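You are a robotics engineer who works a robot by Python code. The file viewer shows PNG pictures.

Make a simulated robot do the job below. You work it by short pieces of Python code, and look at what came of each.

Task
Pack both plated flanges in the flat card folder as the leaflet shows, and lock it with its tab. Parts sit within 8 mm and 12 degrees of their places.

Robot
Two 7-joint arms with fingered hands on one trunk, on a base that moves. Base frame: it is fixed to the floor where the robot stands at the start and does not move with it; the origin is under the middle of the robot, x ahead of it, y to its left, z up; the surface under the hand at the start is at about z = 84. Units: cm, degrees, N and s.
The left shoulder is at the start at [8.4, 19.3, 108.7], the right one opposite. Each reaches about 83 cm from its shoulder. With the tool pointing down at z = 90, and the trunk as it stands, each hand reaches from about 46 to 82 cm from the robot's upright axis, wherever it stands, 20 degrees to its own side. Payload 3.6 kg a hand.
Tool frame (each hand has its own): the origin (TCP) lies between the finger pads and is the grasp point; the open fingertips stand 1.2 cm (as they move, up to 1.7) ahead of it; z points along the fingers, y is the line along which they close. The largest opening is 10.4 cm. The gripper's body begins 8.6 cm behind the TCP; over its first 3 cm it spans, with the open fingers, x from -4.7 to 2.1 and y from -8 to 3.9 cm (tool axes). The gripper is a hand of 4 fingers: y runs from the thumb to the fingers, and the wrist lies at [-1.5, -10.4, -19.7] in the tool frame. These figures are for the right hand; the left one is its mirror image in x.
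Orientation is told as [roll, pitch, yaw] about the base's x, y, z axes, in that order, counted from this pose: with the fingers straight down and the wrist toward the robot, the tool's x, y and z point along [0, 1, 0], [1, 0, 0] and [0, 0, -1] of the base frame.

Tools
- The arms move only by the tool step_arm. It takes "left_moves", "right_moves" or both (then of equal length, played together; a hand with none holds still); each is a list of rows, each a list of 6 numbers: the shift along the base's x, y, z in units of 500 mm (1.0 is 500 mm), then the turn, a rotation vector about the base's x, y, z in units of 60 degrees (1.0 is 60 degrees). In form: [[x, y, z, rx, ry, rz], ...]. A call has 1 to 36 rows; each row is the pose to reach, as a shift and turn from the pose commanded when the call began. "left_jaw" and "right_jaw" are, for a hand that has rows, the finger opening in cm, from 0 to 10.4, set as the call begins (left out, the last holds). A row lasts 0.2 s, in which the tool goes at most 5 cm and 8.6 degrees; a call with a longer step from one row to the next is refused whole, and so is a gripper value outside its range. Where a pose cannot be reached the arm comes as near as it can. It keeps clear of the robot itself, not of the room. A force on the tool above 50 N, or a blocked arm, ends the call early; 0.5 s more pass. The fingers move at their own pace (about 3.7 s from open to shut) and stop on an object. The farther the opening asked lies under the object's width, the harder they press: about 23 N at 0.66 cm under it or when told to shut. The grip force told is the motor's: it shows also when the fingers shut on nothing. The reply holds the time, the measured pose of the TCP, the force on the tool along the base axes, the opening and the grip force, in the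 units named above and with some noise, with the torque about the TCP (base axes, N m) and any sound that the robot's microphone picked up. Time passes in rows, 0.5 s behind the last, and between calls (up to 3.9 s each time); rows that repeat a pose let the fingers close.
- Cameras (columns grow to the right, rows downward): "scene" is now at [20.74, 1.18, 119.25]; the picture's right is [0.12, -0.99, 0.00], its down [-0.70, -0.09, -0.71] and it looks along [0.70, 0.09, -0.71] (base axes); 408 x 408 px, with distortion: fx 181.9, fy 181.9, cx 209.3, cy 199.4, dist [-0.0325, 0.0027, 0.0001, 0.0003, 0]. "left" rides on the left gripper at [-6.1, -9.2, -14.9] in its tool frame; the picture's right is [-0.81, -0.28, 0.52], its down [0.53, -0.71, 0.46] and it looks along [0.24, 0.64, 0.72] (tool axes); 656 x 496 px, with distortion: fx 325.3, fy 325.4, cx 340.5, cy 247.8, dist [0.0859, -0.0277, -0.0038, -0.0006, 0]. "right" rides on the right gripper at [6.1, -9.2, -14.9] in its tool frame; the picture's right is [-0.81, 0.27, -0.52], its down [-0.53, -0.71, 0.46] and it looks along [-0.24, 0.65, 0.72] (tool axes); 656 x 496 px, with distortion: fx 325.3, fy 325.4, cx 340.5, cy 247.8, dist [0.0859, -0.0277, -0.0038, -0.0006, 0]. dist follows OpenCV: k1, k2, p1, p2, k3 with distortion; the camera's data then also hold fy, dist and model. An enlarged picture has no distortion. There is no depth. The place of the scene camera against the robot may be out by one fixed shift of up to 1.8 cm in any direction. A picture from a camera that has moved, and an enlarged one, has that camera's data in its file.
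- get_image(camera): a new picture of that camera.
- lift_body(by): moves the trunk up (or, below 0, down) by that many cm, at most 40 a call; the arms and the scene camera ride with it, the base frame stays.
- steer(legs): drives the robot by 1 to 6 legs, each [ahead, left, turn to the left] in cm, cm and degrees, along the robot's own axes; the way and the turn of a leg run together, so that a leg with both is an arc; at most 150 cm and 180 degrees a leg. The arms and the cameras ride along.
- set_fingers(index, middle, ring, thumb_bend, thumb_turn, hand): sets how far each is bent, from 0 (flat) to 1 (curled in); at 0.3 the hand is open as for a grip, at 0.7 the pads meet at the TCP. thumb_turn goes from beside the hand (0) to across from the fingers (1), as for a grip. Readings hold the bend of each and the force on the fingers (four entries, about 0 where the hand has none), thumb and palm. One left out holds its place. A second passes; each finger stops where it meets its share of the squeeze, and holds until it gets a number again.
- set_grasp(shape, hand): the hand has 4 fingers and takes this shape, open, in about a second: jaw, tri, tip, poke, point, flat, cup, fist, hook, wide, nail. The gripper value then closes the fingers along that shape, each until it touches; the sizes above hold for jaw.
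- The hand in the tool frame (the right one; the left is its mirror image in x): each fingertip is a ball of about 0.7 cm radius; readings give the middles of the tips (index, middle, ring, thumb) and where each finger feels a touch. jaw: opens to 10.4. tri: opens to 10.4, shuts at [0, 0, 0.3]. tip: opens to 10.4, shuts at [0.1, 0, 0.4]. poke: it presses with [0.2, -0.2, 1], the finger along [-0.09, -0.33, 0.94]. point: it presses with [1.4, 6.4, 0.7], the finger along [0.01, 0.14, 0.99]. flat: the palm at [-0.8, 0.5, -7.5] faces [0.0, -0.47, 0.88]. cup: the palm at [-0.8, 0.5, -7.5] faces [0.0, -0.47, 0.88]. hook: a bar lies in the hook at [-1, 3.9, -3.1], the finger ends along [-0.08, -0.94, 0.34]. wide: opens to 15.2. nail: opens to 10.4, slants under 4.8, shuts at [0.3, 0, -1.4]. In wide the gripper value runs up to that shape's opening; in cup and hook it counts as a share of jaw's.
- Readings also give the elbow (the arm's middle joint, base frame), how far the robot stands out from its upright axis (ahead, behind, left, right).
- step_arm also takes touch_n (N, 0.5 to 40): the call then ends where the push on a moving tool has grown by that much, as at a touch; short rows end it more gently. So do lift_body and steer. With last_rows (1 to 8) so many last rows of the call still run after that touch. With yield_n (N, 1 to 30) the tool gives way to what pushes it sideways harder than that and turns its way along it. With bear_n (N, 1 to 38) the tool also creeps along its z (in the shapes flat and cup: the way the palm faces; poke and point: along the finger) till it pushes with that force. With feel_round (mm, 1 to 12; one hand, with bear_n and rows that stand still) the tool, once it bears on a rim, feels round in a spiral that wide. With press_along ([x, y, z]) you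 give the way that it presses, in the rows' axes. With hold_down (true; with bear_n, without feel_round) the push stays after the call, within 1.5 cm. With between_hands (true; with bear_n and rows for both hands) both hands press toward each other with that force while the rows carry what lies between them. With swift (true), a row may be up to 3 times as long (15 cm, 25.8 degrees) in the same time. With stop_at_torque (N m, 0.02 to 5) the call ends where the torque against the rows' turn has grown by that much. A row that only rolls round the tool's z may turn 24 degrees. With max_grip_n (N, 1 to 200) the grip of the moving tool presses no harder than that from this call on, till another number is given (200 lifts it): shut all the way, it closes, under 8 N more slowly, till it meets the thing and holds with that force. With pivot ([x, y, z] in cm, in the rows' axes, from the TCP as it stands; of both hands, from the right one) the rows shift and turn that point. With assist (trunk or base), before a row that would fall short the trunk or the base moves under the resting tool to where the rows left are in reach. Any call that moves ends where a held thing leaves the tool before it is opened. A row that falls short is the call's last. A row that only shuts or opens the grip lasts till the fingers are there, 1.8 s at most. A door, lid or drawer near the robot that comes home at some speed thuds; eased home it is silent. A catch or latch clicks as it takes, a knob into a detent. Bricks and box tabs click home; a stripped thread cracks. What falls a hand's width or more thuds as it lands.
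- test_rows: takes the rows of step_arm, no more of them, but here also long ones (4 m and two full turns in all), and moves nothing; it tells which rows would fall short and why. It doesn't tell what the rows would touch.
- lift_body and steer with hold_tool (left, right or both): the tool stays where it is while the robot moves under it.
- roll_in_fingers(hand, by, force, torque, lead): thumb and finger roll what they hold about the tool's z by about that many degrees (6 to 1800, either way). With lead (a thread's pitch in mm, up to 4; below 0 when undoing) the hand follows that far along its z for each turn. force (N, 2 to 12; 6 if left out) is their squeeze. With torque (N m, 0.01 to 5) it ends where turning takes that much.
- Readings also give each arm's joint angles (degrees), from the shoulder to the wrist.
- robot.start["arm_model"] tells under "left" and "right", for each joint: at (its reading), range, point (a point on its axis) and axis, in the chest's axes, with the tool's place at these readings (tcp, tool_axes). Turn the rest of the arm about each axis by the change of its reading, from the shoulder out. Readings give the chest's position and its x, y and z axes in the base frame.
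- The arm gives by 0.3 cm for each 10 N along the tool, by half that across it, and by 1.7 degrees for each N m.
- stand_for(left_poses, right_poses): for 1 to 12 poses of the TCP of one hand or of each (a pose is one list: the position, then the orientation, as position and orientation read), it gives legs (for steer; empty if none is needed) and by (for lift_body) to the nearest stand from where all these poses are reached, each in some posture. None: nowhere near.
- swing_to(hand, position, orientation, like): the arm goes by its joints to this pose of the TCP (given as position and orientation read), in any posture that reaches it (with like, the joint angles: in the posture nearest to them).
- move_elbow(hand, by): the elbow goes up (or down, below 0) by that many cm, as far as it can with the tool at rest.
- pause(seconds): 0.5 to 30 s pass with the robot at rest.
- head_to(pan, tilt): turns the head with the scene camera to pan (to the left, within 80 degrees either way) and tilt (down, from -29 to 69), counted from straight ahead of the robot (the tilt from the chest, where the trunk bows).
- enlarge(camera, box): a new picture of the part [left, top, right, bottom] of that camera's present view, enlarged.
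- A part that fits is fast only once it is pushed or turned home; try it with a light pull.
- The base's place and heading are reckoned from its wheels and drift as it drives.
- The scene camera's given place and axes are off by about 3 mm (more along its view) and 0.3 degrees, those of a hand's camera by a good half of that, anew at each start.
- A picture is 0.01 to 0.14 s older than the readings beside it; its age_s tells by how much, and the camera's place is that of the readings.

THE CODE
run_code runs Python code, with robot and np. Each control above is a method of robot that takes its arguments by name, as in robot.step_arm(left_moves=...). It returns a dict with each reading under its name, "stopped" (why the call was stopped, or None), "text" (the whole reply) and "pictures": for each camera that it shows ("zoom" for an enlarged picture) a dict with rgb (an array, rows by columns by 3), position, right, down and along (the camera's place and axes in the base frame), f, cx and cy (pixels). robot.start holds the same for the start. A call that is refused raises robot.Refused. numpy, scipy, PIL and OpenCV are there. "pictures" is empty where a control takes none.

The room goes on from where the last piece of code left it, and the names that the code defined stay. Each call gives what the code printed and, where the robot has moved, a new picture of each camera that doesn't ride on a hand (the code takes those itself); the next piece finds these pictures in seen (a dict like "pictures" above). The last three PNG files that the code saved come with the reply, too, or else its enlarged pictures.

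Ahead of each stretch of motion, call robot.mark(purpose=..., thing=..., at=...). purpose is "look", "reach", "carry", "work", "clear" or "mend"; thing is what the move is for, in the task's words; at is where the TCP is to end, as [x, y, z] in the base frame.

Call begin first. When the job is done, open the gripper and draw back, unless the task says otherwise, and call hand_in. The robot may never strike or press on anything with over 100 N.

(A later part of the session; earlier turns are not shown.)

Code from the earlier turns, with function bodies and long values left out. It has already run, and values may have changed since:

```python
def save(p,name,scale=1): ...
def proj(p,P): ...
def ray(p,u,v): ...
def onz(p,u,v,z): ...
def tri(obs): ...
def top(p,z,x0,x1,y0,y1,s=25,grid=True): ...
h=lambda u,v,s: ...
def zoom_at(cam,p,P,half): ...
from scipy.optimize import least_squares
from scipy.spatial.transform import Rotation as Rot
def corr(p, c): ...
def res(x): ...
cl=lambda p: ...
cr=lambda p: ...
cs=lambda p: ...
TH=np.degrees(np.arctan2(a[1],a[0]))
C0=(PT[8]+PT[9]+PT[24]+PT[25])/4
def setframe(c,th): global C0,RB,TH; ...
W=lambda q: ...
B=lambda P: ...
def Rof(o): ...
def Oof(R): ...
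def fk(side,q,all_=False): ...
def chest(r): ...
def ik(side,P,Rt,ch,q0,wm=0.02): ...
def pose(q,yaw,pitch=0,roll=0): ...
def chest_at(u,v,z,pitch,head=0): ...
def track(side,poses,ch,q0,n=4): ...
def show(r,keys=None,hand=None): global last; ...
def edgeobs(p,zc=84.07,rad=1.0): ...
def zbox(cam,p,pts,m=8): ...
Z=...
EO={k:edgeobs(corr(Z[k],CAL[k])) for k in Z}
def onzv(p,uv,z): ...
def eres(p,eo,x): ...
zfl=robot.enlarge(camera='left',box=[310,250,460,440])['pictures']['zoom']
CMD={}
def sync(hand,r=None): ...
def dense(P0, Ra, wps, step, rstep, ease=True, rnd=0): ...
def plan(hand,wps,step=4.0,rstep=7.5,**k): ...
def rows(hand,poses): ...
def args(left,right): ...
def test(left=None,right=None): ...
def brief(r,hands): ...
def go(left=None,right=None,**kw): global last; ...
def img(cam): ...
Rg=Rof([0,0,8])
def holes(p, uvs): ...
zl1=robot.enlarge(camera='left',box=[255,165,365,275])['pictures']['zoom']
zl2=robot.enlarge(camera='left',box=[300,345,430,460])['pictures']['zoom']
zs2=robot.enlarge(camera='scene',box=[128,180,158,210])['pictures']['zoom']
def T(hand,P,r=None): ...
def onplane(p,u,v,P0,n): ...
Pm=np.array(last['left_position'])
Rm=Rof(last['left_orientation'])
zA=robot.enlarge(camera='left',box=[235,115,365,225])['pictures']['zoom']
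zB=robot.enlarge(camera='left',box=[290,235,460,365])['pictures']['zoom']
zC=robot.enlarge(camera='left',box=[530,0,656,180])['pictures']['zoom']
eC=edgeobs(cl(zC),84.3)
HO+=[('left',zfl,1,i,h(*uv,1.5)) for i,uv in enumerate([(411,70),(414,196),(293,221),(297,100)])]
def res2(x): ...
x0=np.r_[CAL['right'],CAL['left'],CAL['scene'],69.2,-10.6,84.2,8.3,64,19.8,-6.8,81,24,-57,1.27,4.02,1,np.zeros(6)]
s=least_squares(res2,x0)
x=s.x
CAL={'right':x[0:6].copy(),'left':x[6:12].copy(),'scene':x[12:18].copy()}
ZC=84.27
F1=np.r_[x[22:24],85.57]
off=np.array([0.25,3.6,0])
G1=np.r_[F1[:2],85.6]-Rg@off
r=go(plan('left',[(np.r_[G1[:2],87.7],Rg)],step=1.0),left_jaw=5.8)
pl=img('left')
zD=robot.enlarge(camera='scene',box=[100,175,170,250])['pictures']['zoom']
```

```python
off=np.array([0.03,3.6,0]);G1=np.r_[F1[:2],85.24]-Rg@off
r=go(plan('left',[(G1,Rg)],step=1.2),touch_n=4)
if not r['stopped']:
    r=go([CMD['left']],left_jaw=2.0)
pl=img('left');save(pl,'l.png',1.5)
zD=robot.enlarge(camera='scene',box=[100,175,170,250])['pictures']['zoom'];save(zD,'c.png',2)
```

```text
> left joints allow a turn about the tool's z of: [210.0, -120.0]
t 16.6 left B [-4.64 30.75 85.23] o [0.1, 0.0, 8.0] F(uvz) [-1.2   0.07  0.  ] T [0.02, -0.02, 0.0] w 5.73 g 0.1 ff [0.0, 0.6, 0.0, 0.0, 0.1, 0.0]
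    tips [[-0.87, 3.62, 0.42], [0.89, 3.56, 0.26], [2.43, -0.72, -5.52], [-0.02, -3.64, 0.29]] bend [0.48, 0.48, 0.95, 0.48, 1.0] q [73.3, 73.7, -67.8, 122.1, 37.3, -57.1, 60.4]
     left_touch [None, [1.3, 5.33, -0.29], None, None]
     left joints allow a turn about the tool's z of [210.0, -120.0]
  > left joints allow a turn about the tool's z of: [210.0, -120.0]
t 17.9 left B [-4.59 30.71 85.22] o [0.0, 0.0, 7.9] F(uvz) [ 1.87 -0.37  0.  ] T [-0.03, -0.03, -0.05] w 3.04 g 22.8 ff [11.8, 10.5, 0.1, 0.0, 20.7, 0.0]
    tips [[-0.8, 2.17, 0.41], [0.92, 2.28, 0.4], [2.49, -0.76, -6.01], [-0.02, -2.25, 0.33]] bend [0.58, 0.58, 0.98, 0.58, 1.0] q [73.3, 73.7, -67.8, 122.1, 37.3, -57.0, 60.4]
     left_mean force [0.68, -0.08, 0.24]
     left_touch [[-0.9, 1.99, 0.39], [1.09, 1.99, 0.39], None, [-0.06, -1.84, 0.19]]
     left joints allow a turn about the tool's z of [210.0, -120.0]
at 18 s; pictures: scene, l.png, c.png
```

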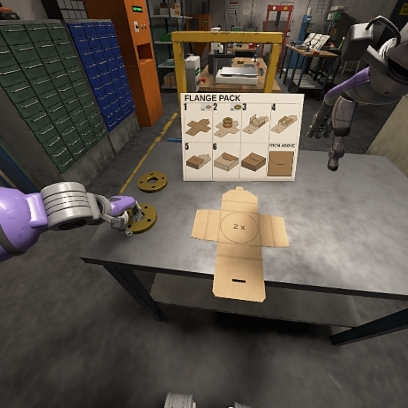

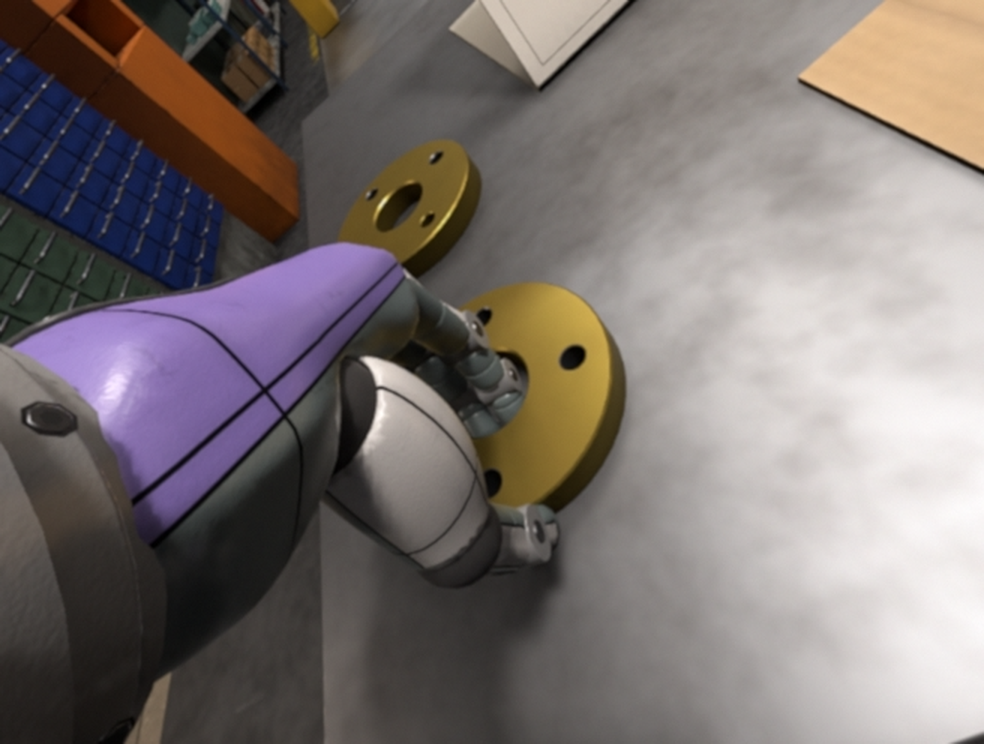

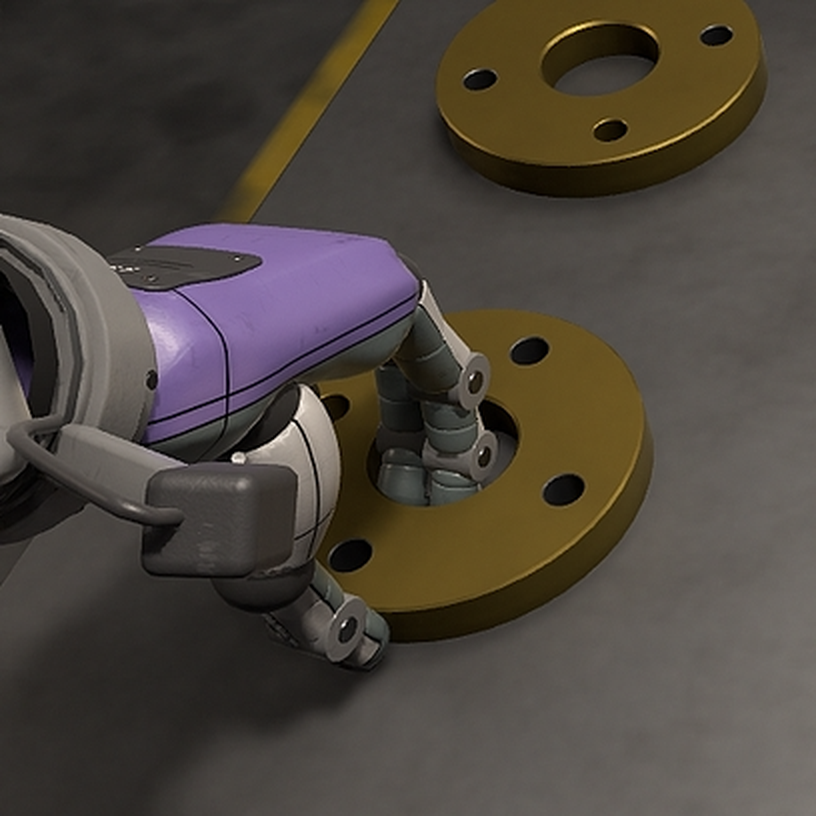

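```python
robot.mark(purpose='carry',thing='plated flange',at=[65.9,-9.2,85.6])
P=CMD['left'][0]
r=go([(P+[0,0,z],Rof([0,-1.2*z,8])) for z in (0.2,0.5,0.9,1.4,1.9,2.2)])
pl=img('left');save(pl,'l.png',1.5)
zD=robot.enlarge(camera='scene',box=[100,175,170,250])['pictures']['zoom'];save(zD,'c.png',2)
```

```text
> left joints allow a turn about the tool's z of: [210.0, -120.0]
t 19.8 left B [-4.71 30.69 87.44] o [-0.1, -2.5, 8.0] F(uvz) [  0.1   -0.01 -10.1 ] T [-0.09, 0.35, -0.02] w 2.85 g 23.2 ff [14.7, 11.7, 0.0, 0.0, 21.5, 0.0]
    tips [[-0.85, 2.29, 0.44], [0.82, 2.26, 0.57], [2.51, -0.56, -6.59], [0.06, -2.28, 0.16]] bend [0.57, 0.57, 1.0, 0.58, 1.0] q [73.7, 75.9, -66.1, 125.4, 37.0, -57.6, 61.5]
     left_touch [[-1.03, 1.91, 0.36], [1.1, 2.03, 0.48], None, [0.02, -1.74, 0.34]]
     left joints allow a turn about the tool's z of [210.0, -120.0]
at 20 s; pictures: scene, l.png, c.png
```

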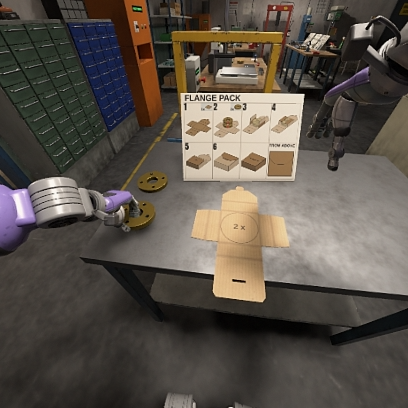

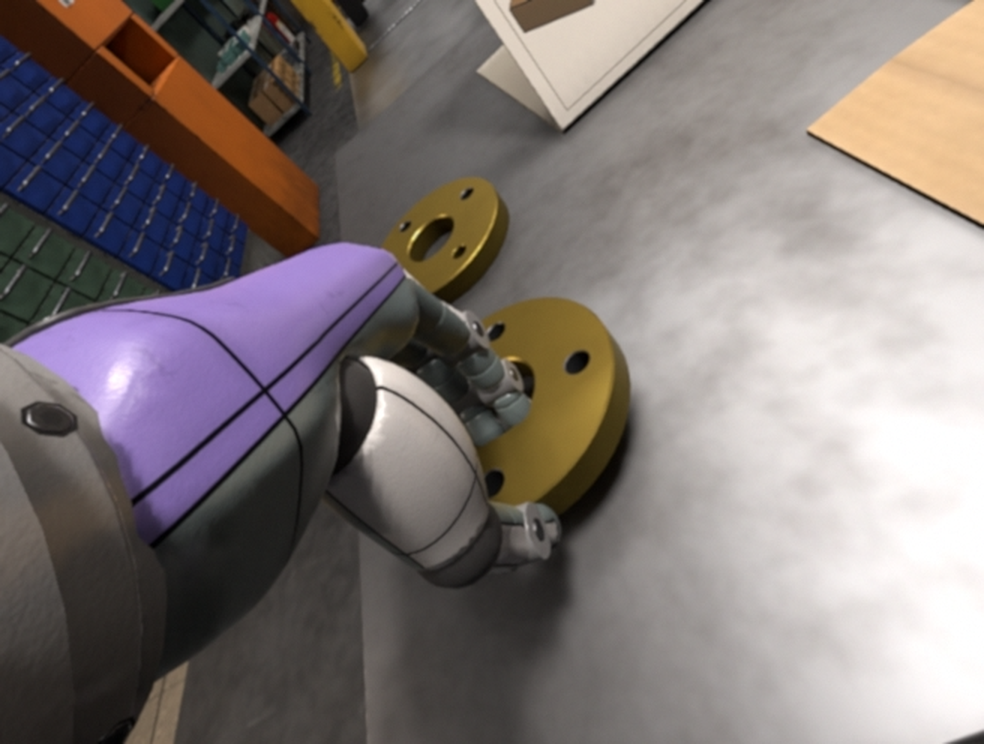

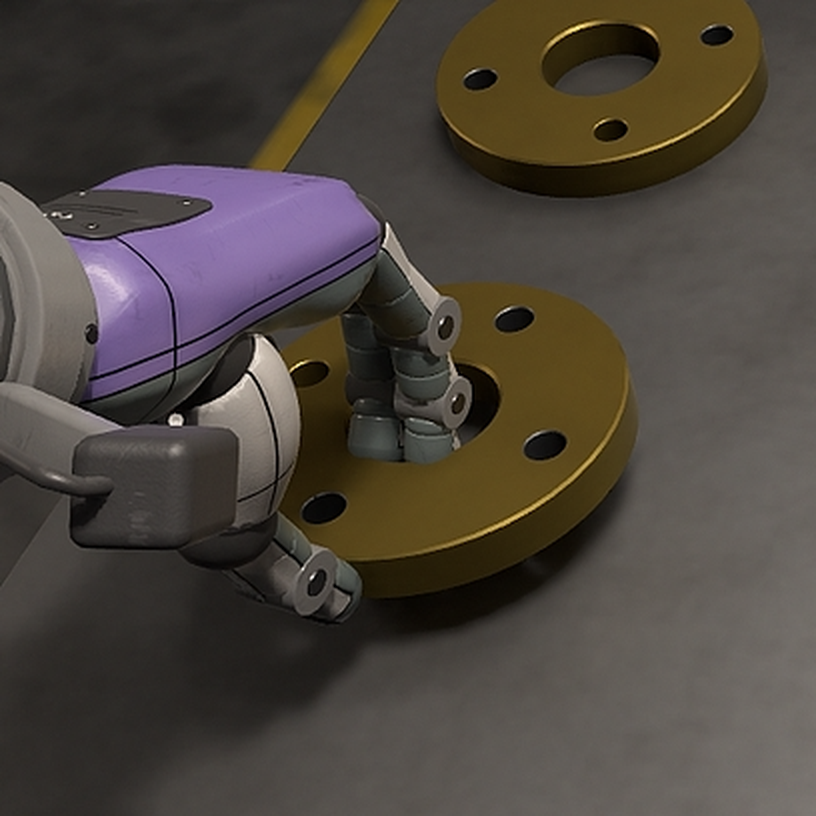

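```python
def flangefit(obs,x0):
    def f(x):
        Rf=Rot.from_rotvec(np.radians([x[3],x[4],0])).as_matrix();o=[]
        for p,i,uv,sg in obs:
            an=np.radians(x[5]-90*i);o+=list((proj(p,x[:3]+Rf@[4.01*np.cos(an),4.01*np.sin(an),0])-uv)/sg)
        return np.array(o)
    s=least_squares(f,x0);return s.x,np.abs(s.fun).max()
obs=[(cs(zD),i,h(*uv,2),1) for i,uv in enumerate([(514,319),(545,445),(324,508),(308,373)])]+[(cl(pl),1,h(577,362,1.5),.5),(cl(pl),0,h(495,331,1.5),1),(cl(pl),2,h(493,483,1.5),1)]
fx,e=flangefit(obs,[63.9,19.7,87,0,5,-6.4]);print(fx,e,T('left',fx[:3]))
```

```text
[63.84 19.81 87.23 -1.21  4.88 -5.98] 1.412789066360176 [0.16 3.8  0.37]
at 20 s; pictures: none, as the robot has not moved
```

```python
def placepose(fx,ang,ztop,k=0.8):
    D=Rot.from_euler('z',ang-fx[5],degrees=True).as_matrix()@Rot.from_rotvec(-k*np.radians([fx[3],fx[4],0])).as_matrix()
    P,R=CMD['left'];return np.r_[C0[:2],ztop]+D@(P-fx[:3]),D@R
Pp,Rp=placepose(fx,TH-45,85.87);print(Pp,Oof(Rp))
P,R=CMD['left']
pa=plan('left',[(P+[0.3,-1.5,2.0],Rof([0,-4.5,6])),(Pp+[-0.3,1.5,4],Rp),(Pp+[0,0,1.2],Rp)],step=2.5,rnd=1.5)
r=go(pa)
pl=img('left');save(pl,'l.png',1.5)
zD=robot.enlarge(camera='scene',box=[185,175,295,285])['pictures']['zoom'];save(zD,'c.png',2.5)
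zE=robot.enlarge(camera='right',box=[0,240,260,460])['pictures']['zoom'];save(zE,'r.png',1.5)
```

```text
[65.83 -9.28 85.82] [  0.42  -6.64 -22.76]
STOPPED: stopped in row 11 (left hand): the held thing left the tool; the commanded pose is now the measured one
  > left joints allow a turn about the tool's z of: [220.0, -110.0]
  > stopped in row 11 (left hand): the held thing left the tool; the commanded pose is now the measured one
t 22.3 left B [-3.63  8.51 89.89] o [0.1, -6.3, -16.8] F(uvz) [-0.19 -0.58  0.2 ] T [-0.01, 0.0, 0.01] w 1.83 g 0.0 ff [0.0, 0.0, 0.0, 0.0, 0.1, 0.0]
    tips [[-0.89, 1.76, 0.39], [0.83, 1.66, 0.41], [2.43, -0.7, -5.62], [0.01, -1.76, 0.25]] bend [0.63, 0.63, 0.95, 0.63, 1.0] q [82.6, 44.6, -71.2, 125.1, 32.8, -70.6, 53.5]
     left joints allow a turn about the tool's z of [220.0, -110.0]
at 22 s; pictures: scene, l.png, c.png, r.png
```

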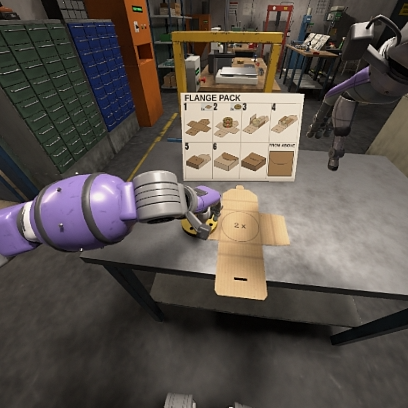

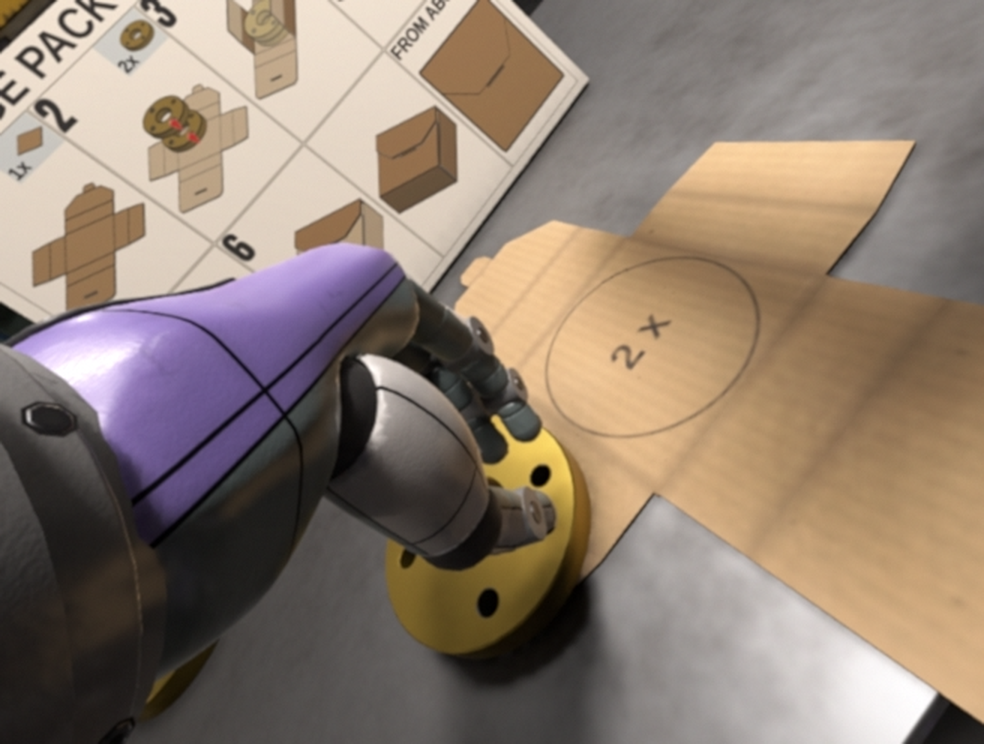

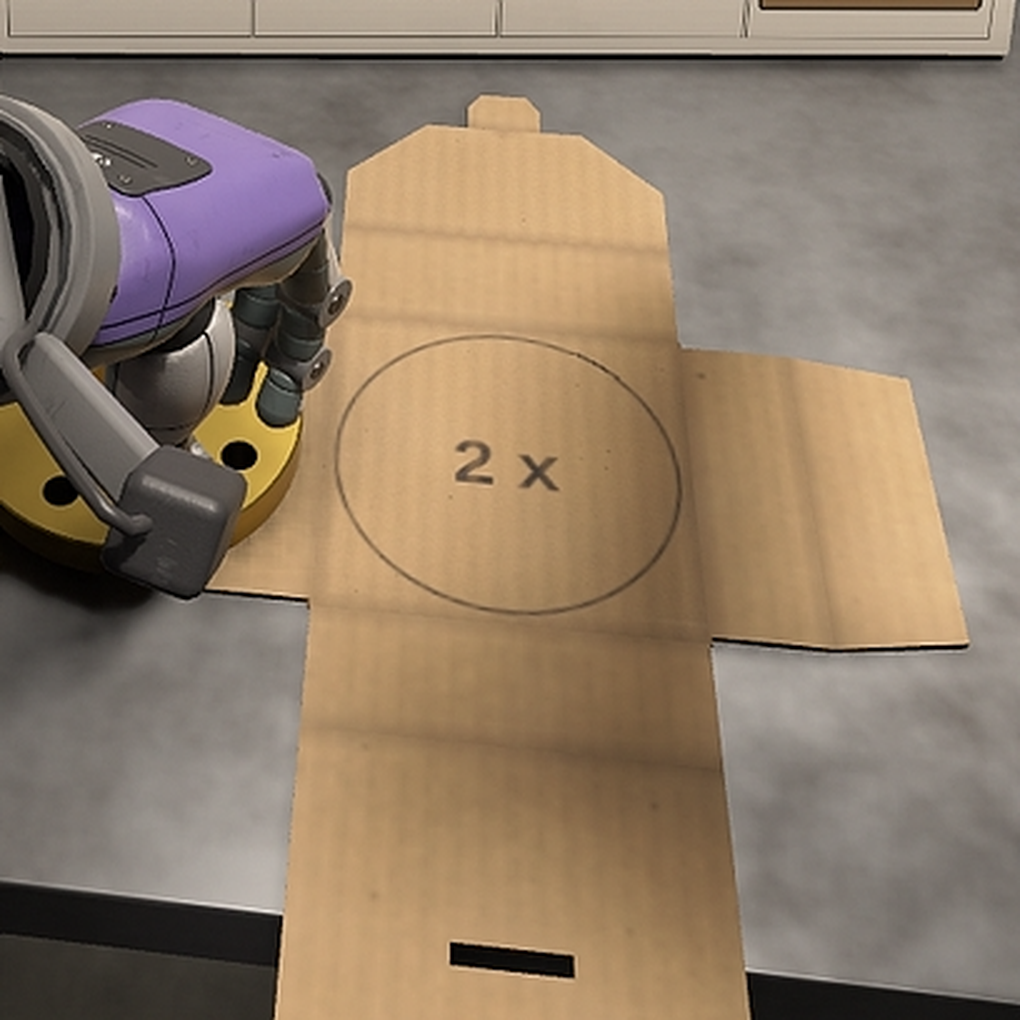

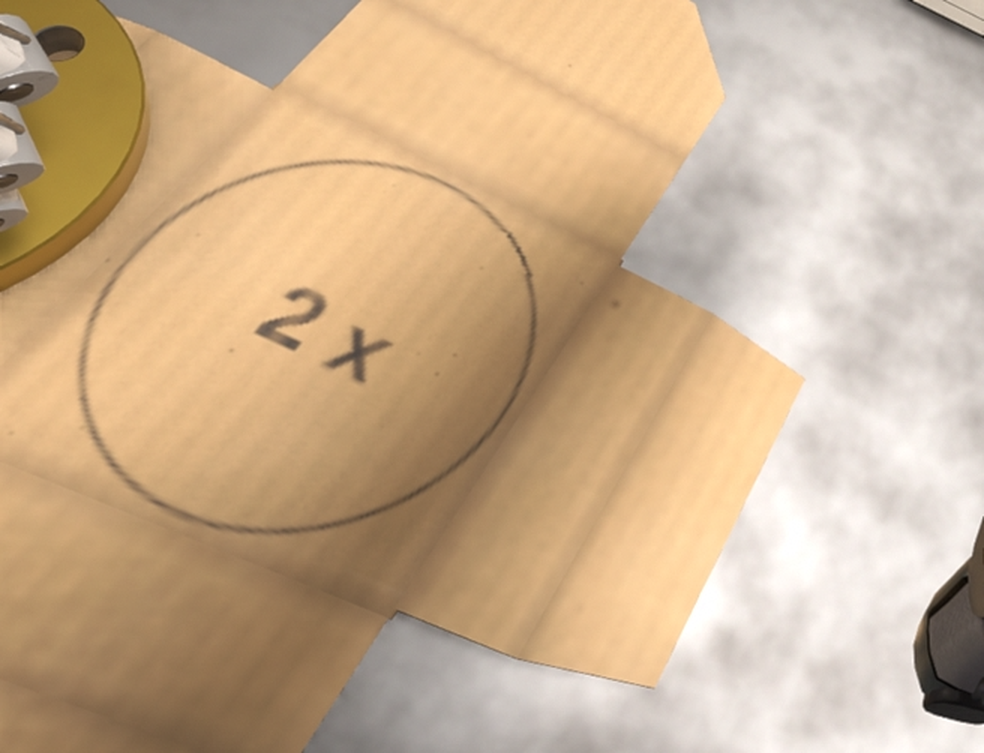

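```python
rr={'left_position':Pm,'left_orientation':Oof(Rm)}
for nm,p,uv,xx in [('iDIP',zl1,(623,426),-1.45),('itip',zl1,(622,513),-0.6),('mtip',zl1,(488,596),1.11),('mlink',zl1,(428,556),1.11),('rDIP',zl1,(262,535),1.95),('rtip',zl1,(335,650),2.8),('tIP',zl2,(576,366),-0.85),('ttip',zl2,(622,520),0.02)]:
    print(nm,T('left',onplane(cl(p),*h(*uv,1.5),Pm+Rm[:,0]*xx,Rm[:,0]),rr))
for t in [[-0.6, 5.59, 0.4], [1.11, 5.72, 0.39], [2.8, 5.85, 0.08]]: print(proj(cl(zl1),Pm+Rm@t)*1.5,proj(cl(zl1),Pm+Rm@(np.array(t)-[0,0,2]))*1.5,proj(cs(zs2),Pm+Rm@t)*2,proj(cs(zs2),Pm+Rm@(np.array(t)-[0,0,2]))*2)
t=np.array([0.02,-5.63,0.27]);print(proj(cl(zl2),Pm+Rm@t)*1.5,proj(cl(zl2),Pm+Rm@(t-[0,0,2]))*1.5)
zA=robot.enlarge(camera='left',box=[235,260,455,450])['pictures']['zoom'];save(zA,'l.png',1.5)
zE=robot.enlarge(camera='right',box=[0,200,130,340])['pictures']['zoom'];save(zE,'r.png',1.5)
def boxfit(views,rad=1.0):
    eos=[(p,edgeobs(p,ZC,rad)) for p in views];eos=[(p,e) for p,e in eos if len(e)>5]
    for grp in [[q] for q in eos]+[eos]:
        s=least_squares(lambda x:np.concatenate([eres(p,e,[x[0],x[1],ZC,x[2]]) for p,e in grp]),[C0[0],C0[1],TH],loss='cauchy',f_scale=0.05)
        print(len(s.fun),s.x,np.median(abs(s.fun)))
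    return s.x
bx=boxfit([cs(robot.enlarge(camera='scene',box=[180,180,300,305])['pictures']['zoom']),cr(robot.enlarge(camera='right',box=[0,205,260,496])['pictures']['zoom']),cl(robot.enlarge(camera='left',box=[300,80,656,480])['pictures']['zoom'])])
```

```text
iDIP [-1.45  4.57 -1.59]
itip [-0.6   5.17 -0.07]
mtip [1.11 5.47 0.16]
mlink [ 1.11  5.37 -0.85]
rDIP [ 1.95  5.34 -2.29]
rtip [ 2.8   5.81 -0.08]
tIP [-0.85 -5.38 -1.76]
ttip [ 0.02 -5.79  0.3 ]
[637.04 505.63] [519.65 401.51] [511.02 553.62] [468.92 431.95]
[495.95 588.19] [371.57 492.2 ] [376.58 532.28] [331.3  410.59]
[343.89 653.62] [210.73 563.31] [237.73 493.39] [188.98 370.77]
[611.46 495.11] [470.78 468.4 ]
103 [ 69.63 -10.67   8.91] 0.02029950474737774
64 [ 69.64 -10.69   8.9 ] 0.017561211302592472
67 [ 69.78 -10.73   8.9 ] 0.023464778780459383
234 [ 69.65 -10.69   8.9 ] 0.030567267653059477
at 22 s; pictures: l.png, r.png
```

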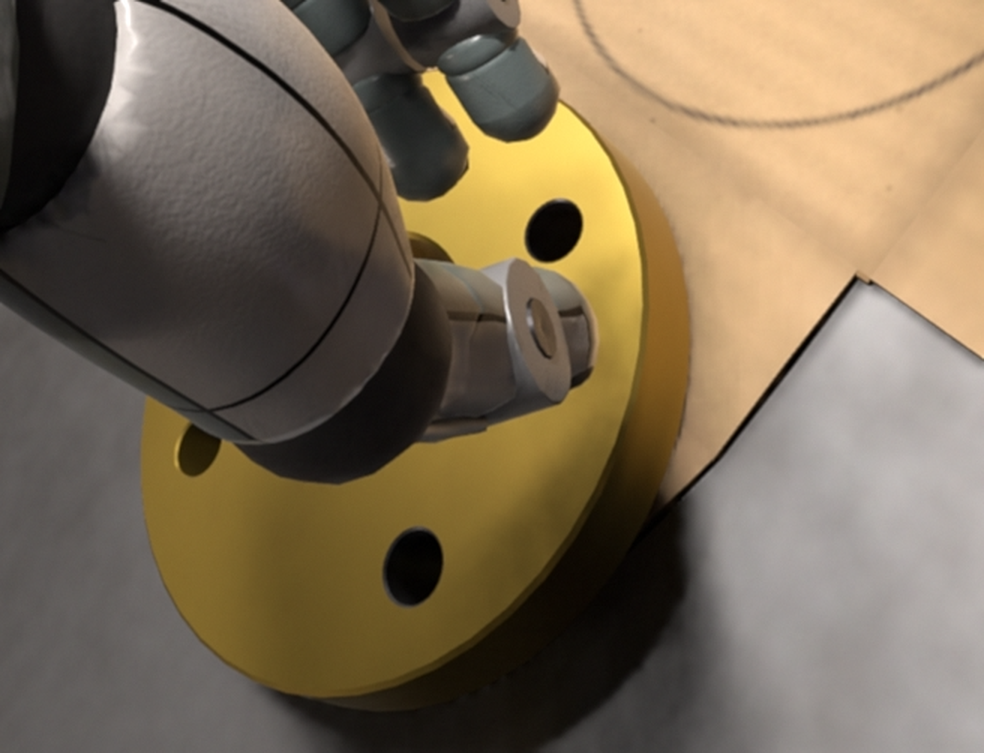

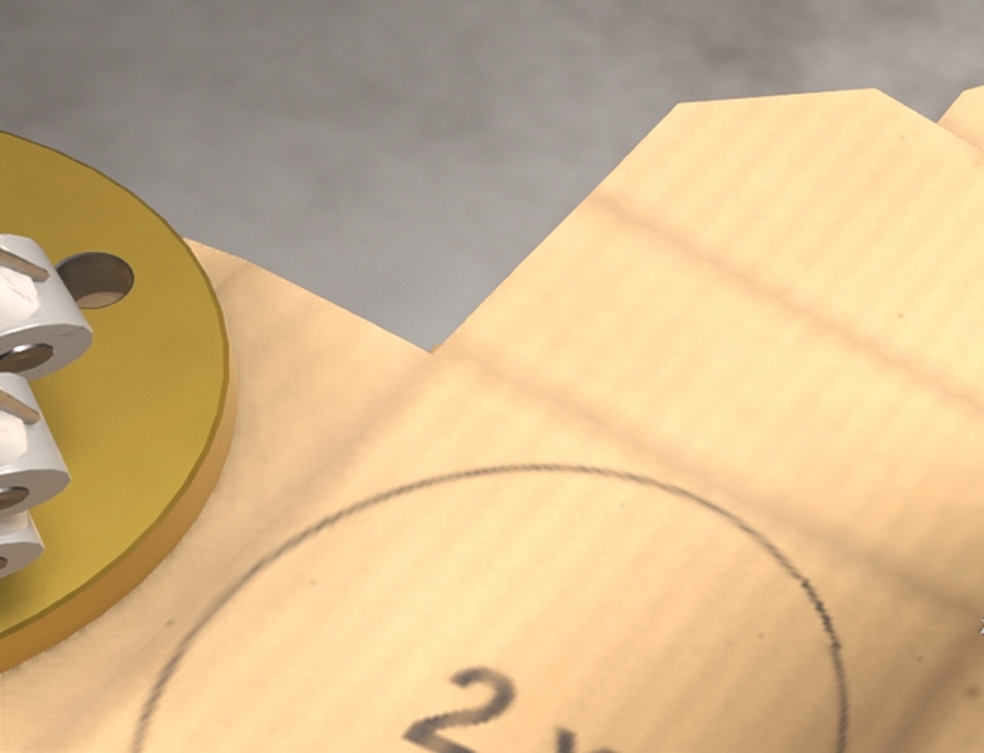

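```python
setframe(bx[:2],bx[2])
obs=[(cr(zE),0,h(95,280,1.5),1),(cl(zA),1,h(554,230,1.5),1),(cl(zA),2,h(413,566,1.5),1),(cl(zA),3,h(198,448,1.5),2),(cs(zD),1,h(239,456,2.5),1),(cs(zD),2,h(62,490,2.5),1)]
fx,e=flangefit(obs,[67,2,85.8,0,0,-20]);print(fx,e,B(fx[:3]))
for uv in [(600,135),(645,300),(590,510),(330,695),(142,480)]: print(np.linalg.norm((onz(cl(zA),*h(*uv,1.5),fx[2])-fx[:3])))
```

```text
[ 67.72   1.31  85.8    0.13   0.9  -15.48] 1.0733468430136952 [-0.05 12.16 85.8 ]
5.523502878936472
5.436639996760382
5.485611868057076
5.450796192810678
5.350741191913224
at 22 s; pictures: none, as the robot has not moved
```

```python
F1=np.r_[fx[0]-0.1,fx[1]+0.03,85.87];A1=fx[5]
Rg=Rof([0,0,-14]);off=np.array([0.98,0.0,0]);G1=np.r_[F1[:2],85.2]-Rg@off
robot.mark(purpose='mend',thing='plated flange',at=G1.tolist())
r=robot.set_grasp(shape='wide',hand='left');brief(r,['left'])
r=go(plan('left',[(G1+[0,0,2.6],Rg)],step=1.5,rstep=3),left_jaw=12.6)
pl=img('left');save(pl,'l.png',1.5)
```

```text
t 23.2 left B [-3.98  8.75 89.89] o [0.0, -6.3, -16.8] F(uvz) [0.12 0.79 0.2 ] T [-0.01, 0.03, 0.0] w 15.13 g 0.0 ff [0.1, 0.0, 0.0, 0.0, 0.0, 0.0]
    tips [[-0.57, 7.99, -1.27], [1.19, 8.23, -1.31], [2.8, 7.47, -1.34], [0.18, -8.19, -1.44]] bend [0.17, 0.17, 0.2, 0.01, 1.0] q [82.6, 44.7, -71.2, 125.1, 32.8, -70.5, 53.5]
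  > left joints allow a turn about the tool's z of: [200.0, -130.0]
t 24.7 left B [-0.52 11.35 87.89] o [-0.2, 0.2, -14.0] F(uvz) [-0.27  0.24 -0.3 ] T [0.04, 0.0, -0.02] w 12.52 g 0.0 ff [0.0, 0.1, 0.0, 0.0, 0.1, 0.0]
    tips [[-0.51, 6.79, -0.26], [1.13, 6.9, -0.21], [2.77, 7.05, -0.55], [0.05, -6.69, -0.32]] bend [0.25, 0.25, 0.23, 0.0, 1.0] q [84.7, 43.1, -70.7, 113.7, 41.3, -69.2, 47.1]
     left joints allow a turn about the tool's z of [200.0, -130.0]
at 25 s; pictures: scene, l.png
```

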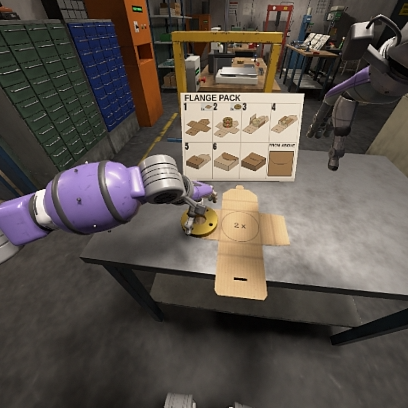

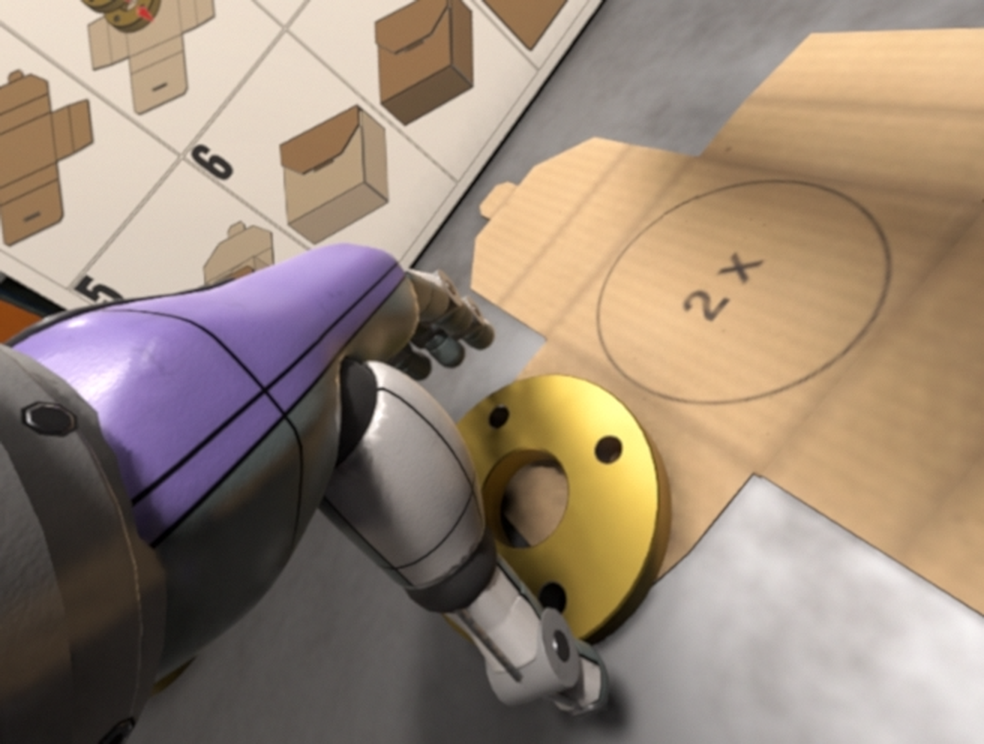

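```python
a=np.array([onz(cl(pl),*h(*uv,1.5),85.87) for uv in [(499,416),(608,449),(552,598)]]);print((a[0]+a[2])/2,F1)
r=go(plan('left',[(G1,Rg)],step=1.3),left_jaw=11.8,touch_n=4)
if not r['stopped']:
    r=robot.set_fingers(middle=0.55,ring=0.55,thumb_bend=0.55,hand='left');last=r;brief(r,['left'])
pl=img('left');save(pl,'l.png',1.5)
zE=robot.enlarge(camera='right',box=[0,160,150,340])['pictures']['zoom'];save(zE,'r.png',1.5)
zD=robot.enlarge(camera='scene',box=[165,175,235,245])['pictures']['zoom'];save(zD,'c.png',2)
```

```text
[67.64  1.32 85.87] [67.62  1.34 85.87]
STOPPED: stopped in row 3 (left hand): the force on the tool changed by as much as was asked; the commanded pose now lies on the row's line, as far along as the tool got
  > left joints allow a turn about the tool's z of: [200.0, -130.0]
  > stopped in row 3 (left hand): the force on the tool changed by as much as was asked; the commanded pose now lies on the row's line, as far along as the tool got
t 26.1 left B [-0.45 11.17 86.55] o [-0.2, 0.2, -14.0] F(uvz) [ 0.15  0.28 -0.5 ] T [-0.03, 0.02, 0.01] w 11.72 g 0.0 ff [0.1, 0.0, 0.0, 0.0, 0.0, 0.1]
    tips [[-0.57, 6.6, -0.08], [1.11, 6.71, -0.06], [2.72, 6.71, -0.39], [-0.05, -6.78, -0.34]] bend [0.27, 0.27, 0.26, 0.08, 0.97] q [83.1, 42.8, -71.1, 112.9, 39.6, -67.9, 47.1]
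     left joints allow a turn about the tool's z of [200.0, -130.0]
at 26 s; pictures: scene, l.png, r.png, c.png
```

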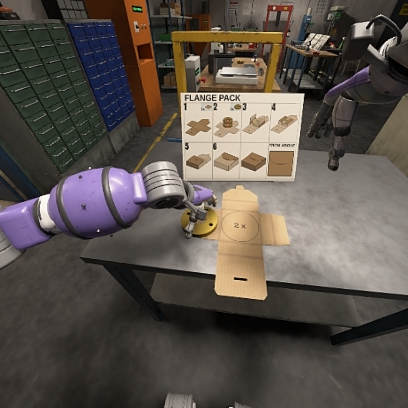

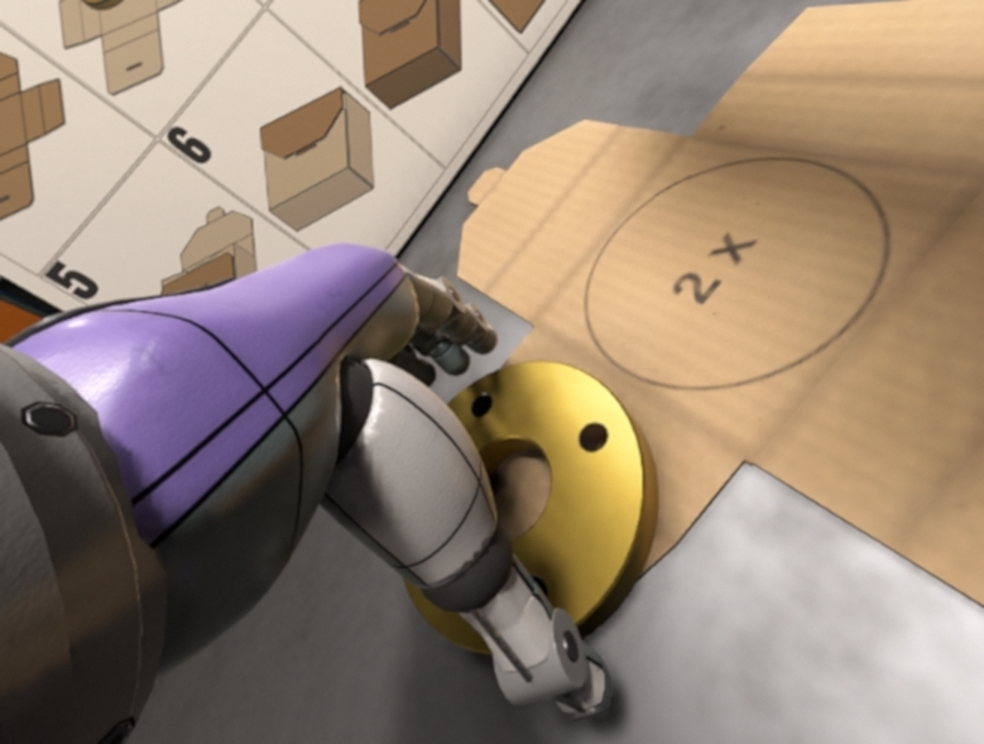

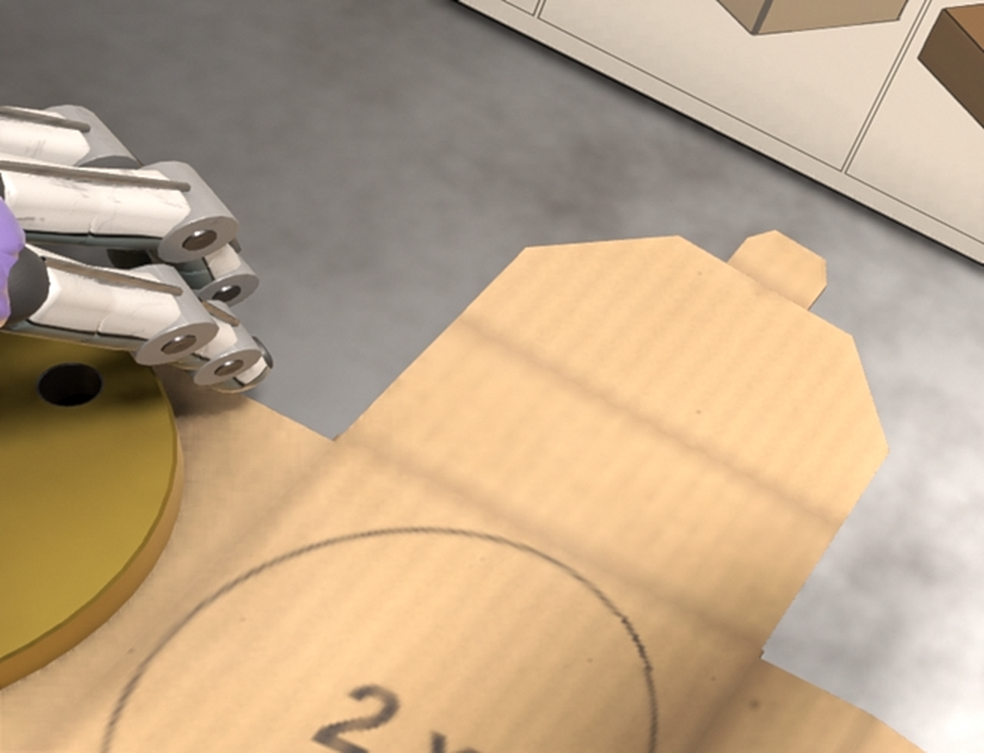

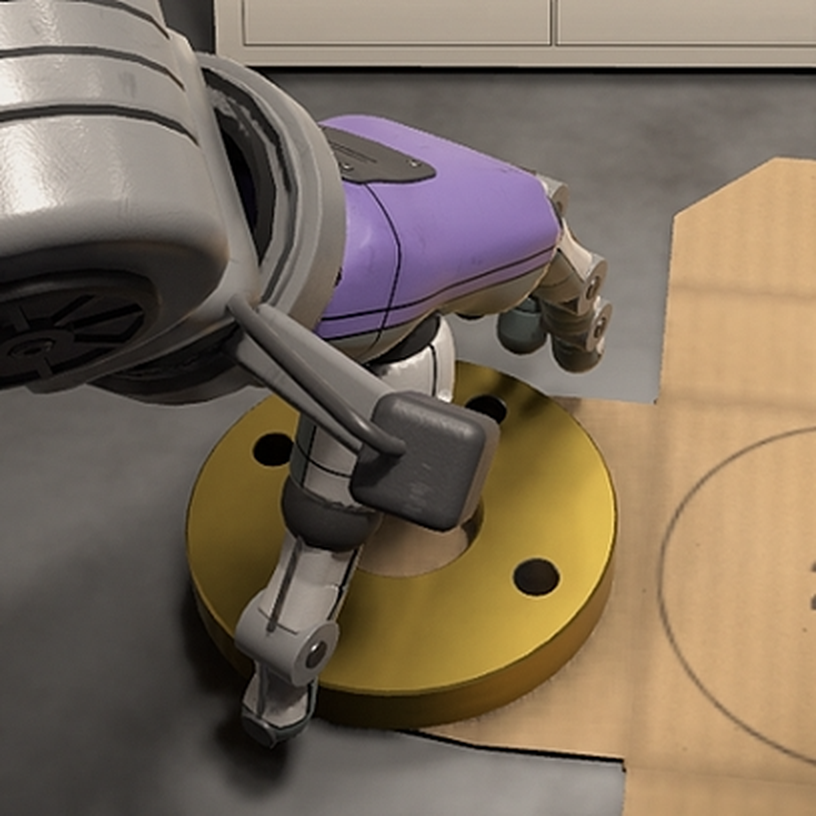

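```python
r=go(plan('left',[(G1,Rg)],step=0.8))
r=robot.set_fingers(middle=0.55,ring=0.55,thumb_bend=0.55,hand='left');last=r;brief(r,['left'])
pl=img('left');save(pl,'l.png',1.5)
zE=robot.enlarge(camera='right',box=[0,160,150,340])['pictures']['zoom'];save(zE,'r.png',1.5)
zD=robot.enlarge(camera='scene',box=[165,175,235,245])['pictures']['zoom'];save(zD,'c.png',2)
```

```text
> left joints allow a turn about the tool's z of: [200.0, -130.0]
t 27.1 left B [-0.59 11.56 85.13] o [0.2, -0.2, -14.1] F(uvz) [-0.46  0.27  0.1 ] T [-0.06, 0.04, -0.03] w 11.82 g 0.1 ff [0.0, 0.1, 0.1, 0.1, 0.0, 0.1]
    tips [[-0.57, 6.6, -0.08], [1.11, 6.71, -0.06], [2.72, 6.71, -0.39], [0.03, -6.56, -0.17]] bend [0.27, 0.27, 0.26, 0.08, 0.98] q [81.4, 43.1, -71.5, 112.5, 37.4, -66.3, 47.4]
     left joints allow a turn about the tool's z of [200.0, -130.0]
t 28.3 left B [-0.6  11.56 85.28] o [0.2, 0.0, -14.2] F(uvz) [-2.02  3.25  3.9 ] T [0.06, 0.27, -0.11] w 10.74 g 20.8 ff [0.0, 10.2, 8.8, 0.0, 21.8, 0.1]
    tips [[-0.57, 6.6, -0.08], [1.15, 6.12, 0.17], [2.9, 5.66, -0.01], [-0.56, -5.6, 0.24]] bend [0.27, 0.29, 0.32, 0.36, 0.95] q [81.6, 43.1, -71.5, 112.5, 37.8, -66.4, 47.0]
     left_mean force [-0.22, 0.9, 1.51]
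     left_touch [None, [1.09, 5.75, 0.19], [2.8, 5.29, -0.07], [-0.47, -5.02, -0.5]]
at 28 s; pictures: scene, l.png, r.png, c.png
```

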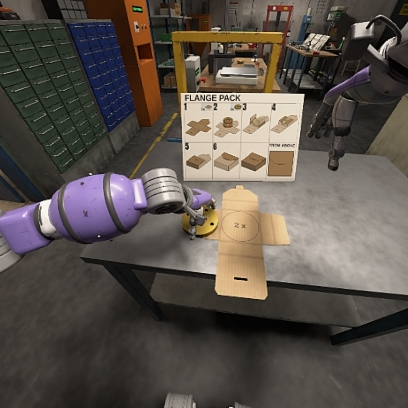

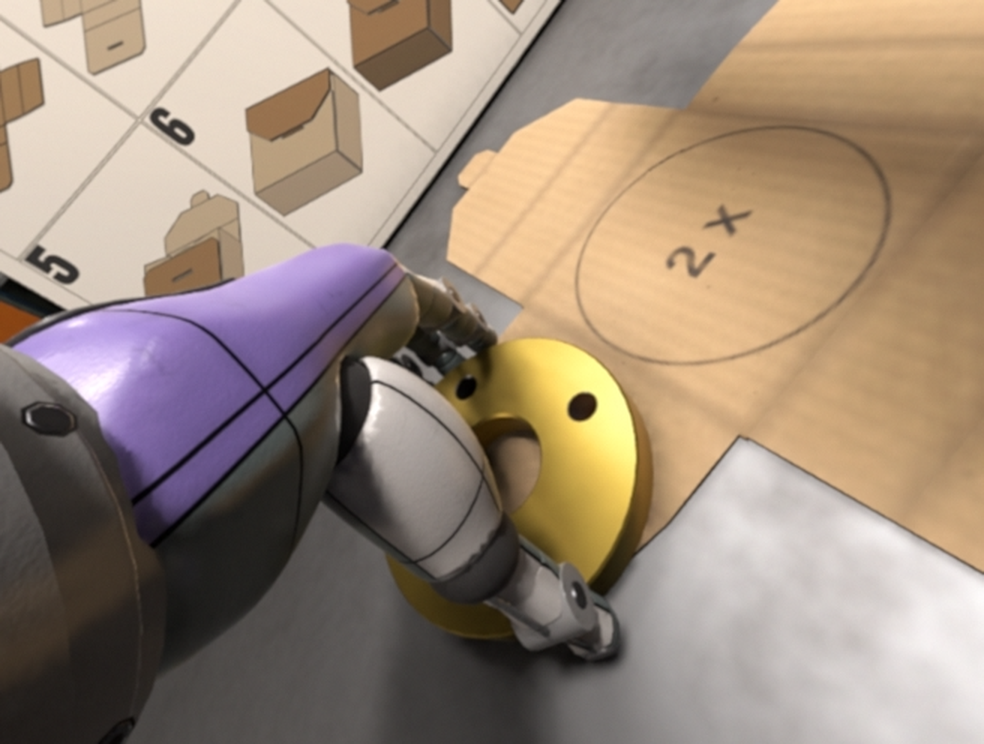

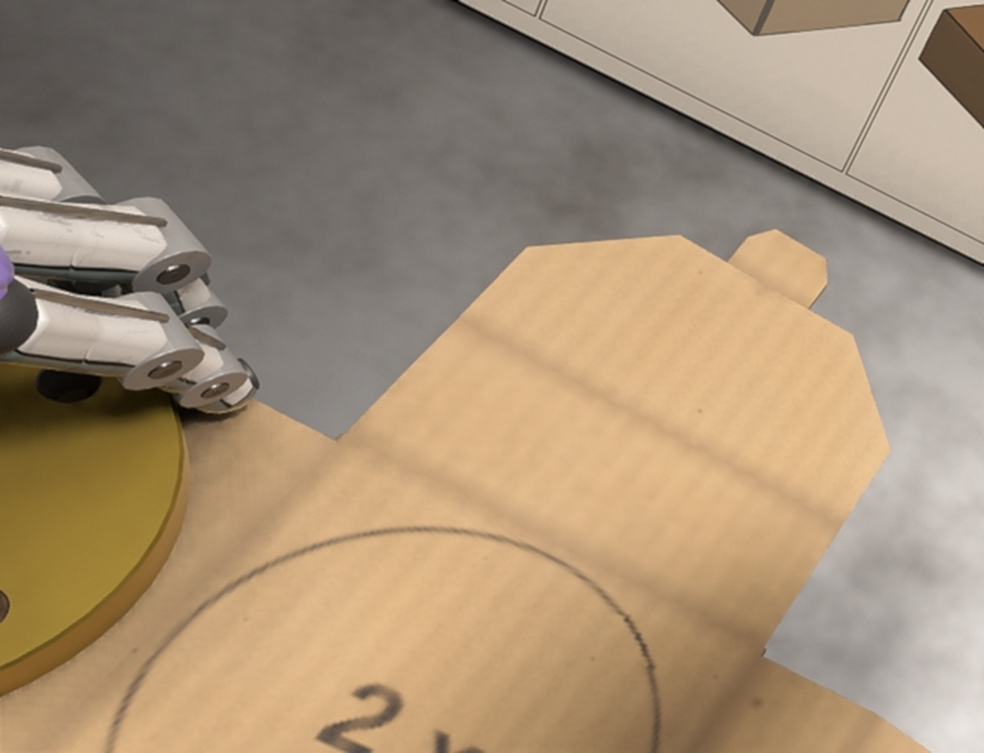

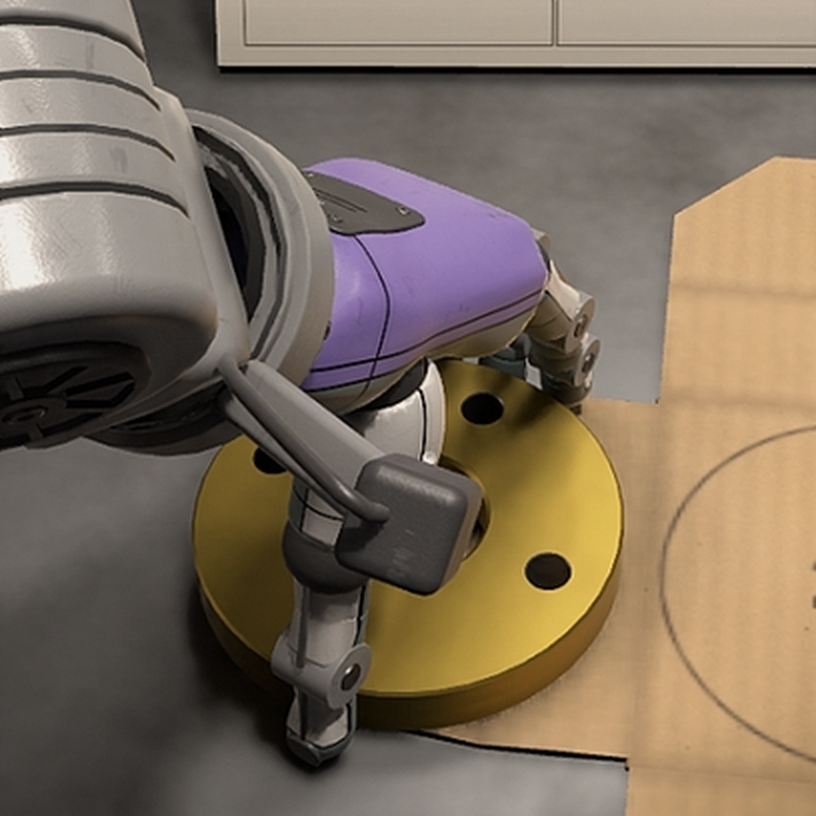

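```python
def two(p,uv0,uv1,z):
    a=onz(p,*uv0,z);b=onz(p,*uv1,z);m=(a+b)/2;d=(a-b)/2;c=m+np.array([-d[1],d[0],0]);return c,np.degrees(np.arctan2(*(a-c)[1::-1])),np.linalg.norm(a-c)
c1=two(cl(pl),h(466,388,1.5),h(582,406,1.5),85.87);c2=two(cs(zD),h(482,409,2),h(548,571,2),85.87);print(c1,c2)
bx=boxfit([cs(robot.enlarge(camera='scene',box=[180,180,300,305])['pictures']['zoom']),cr(robot.enlarge(camera='right',box=[0,205,260,496])['pictures']['zoom']),cl(robot.enlarge(camera='left',box=[300,10,656,400])['pictures']['zoom'])]);setframe(bx[:2],bx[2])
fx=np.r_[(c1[0]+c2[0])/2,0,0,(c1[1]+c2[1])/2]
Pp,Rp=placepose(fx,TH-45,85.87);print(Pp,Oof(Rp))
P,R=CMD['left']
robot.mark(purpose='carry',thing='plated flange',at=Pp.tolist())
pa=[(P+[0,0,z],R) for z in (0.25,0.6,1.0)]+dense(P+[0,0,1.2],R,[(Pp+[0,0,1.2],Rp)],1.5,3)+[(Pp+[0,0,0.9],Rp)]
r=go(pa)
pl=img('left');save(pl,'l.png',1.5)
zD=robot.enlarge(camera='scene',box=[200,185,280,265])['pictures']['zoom'];save(zD,'c.png',2.5)
zE=robot.enlarge(camera='right',box=[0,240,230,440])['pictures']['zoom'];save(zE,'r.png',1.5)
```

```text
(array([67.46,  1.11, 85.87]), np.float64(-12.085057509561988), np.float64(3.9706981143935454)) (array([67.57,  1.15, 85.87]), np.float64(-12.157041795219168), np.float64(3.993605307061466))
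117 [ 69.69 -10.71   9.06] 0.020732808573713513
64 [ 69.68 -10.71   9.06] 0.017096189817118024
51 [ 69.53 -10.73   9.07] 0.037086049513050945
232 [ 69.68 -10.71   9.06] 0.020852378929236526
[ 69.26 -11.33  85.2 ] [  0.     0.   -37.82]
  > left joints allow a turn about the tool's z of: [110.0, -170.0]
t 31.4 left B [-0.61 -0.42 86.05] o [0.3, -0.1, -37.5] F(uvz) [ 0.2  -0.03 -9.5 ] T [-0.04, 0.04, -0.02] w 10.59 g 20.2 ff [0.0, 11.2, 9.4, 0.0, 19.8, 0.0]
    tips [[-0.57, 6.6, -0.08], [1.22, 6.17, 0.2], [3.01, 5.64, 0.02], [-0.71, -5.5, 0.21]] bend [0.27, 0.29, 0.32, 0.4, 0.94] q [88.0, 26.9, -75.7, 100.3, 48.6, -60.9, 27.0]
     left_touch [None, [1.13, 5.83, 0.26], [2.89, 5.31, -0.06], [-0.58, -4.98, -0.45]]
     left joints allow a turn about the tool's z of [110.0, -170.0]
at 31 s; pictures: scene, l.png, c.png, r.png
```

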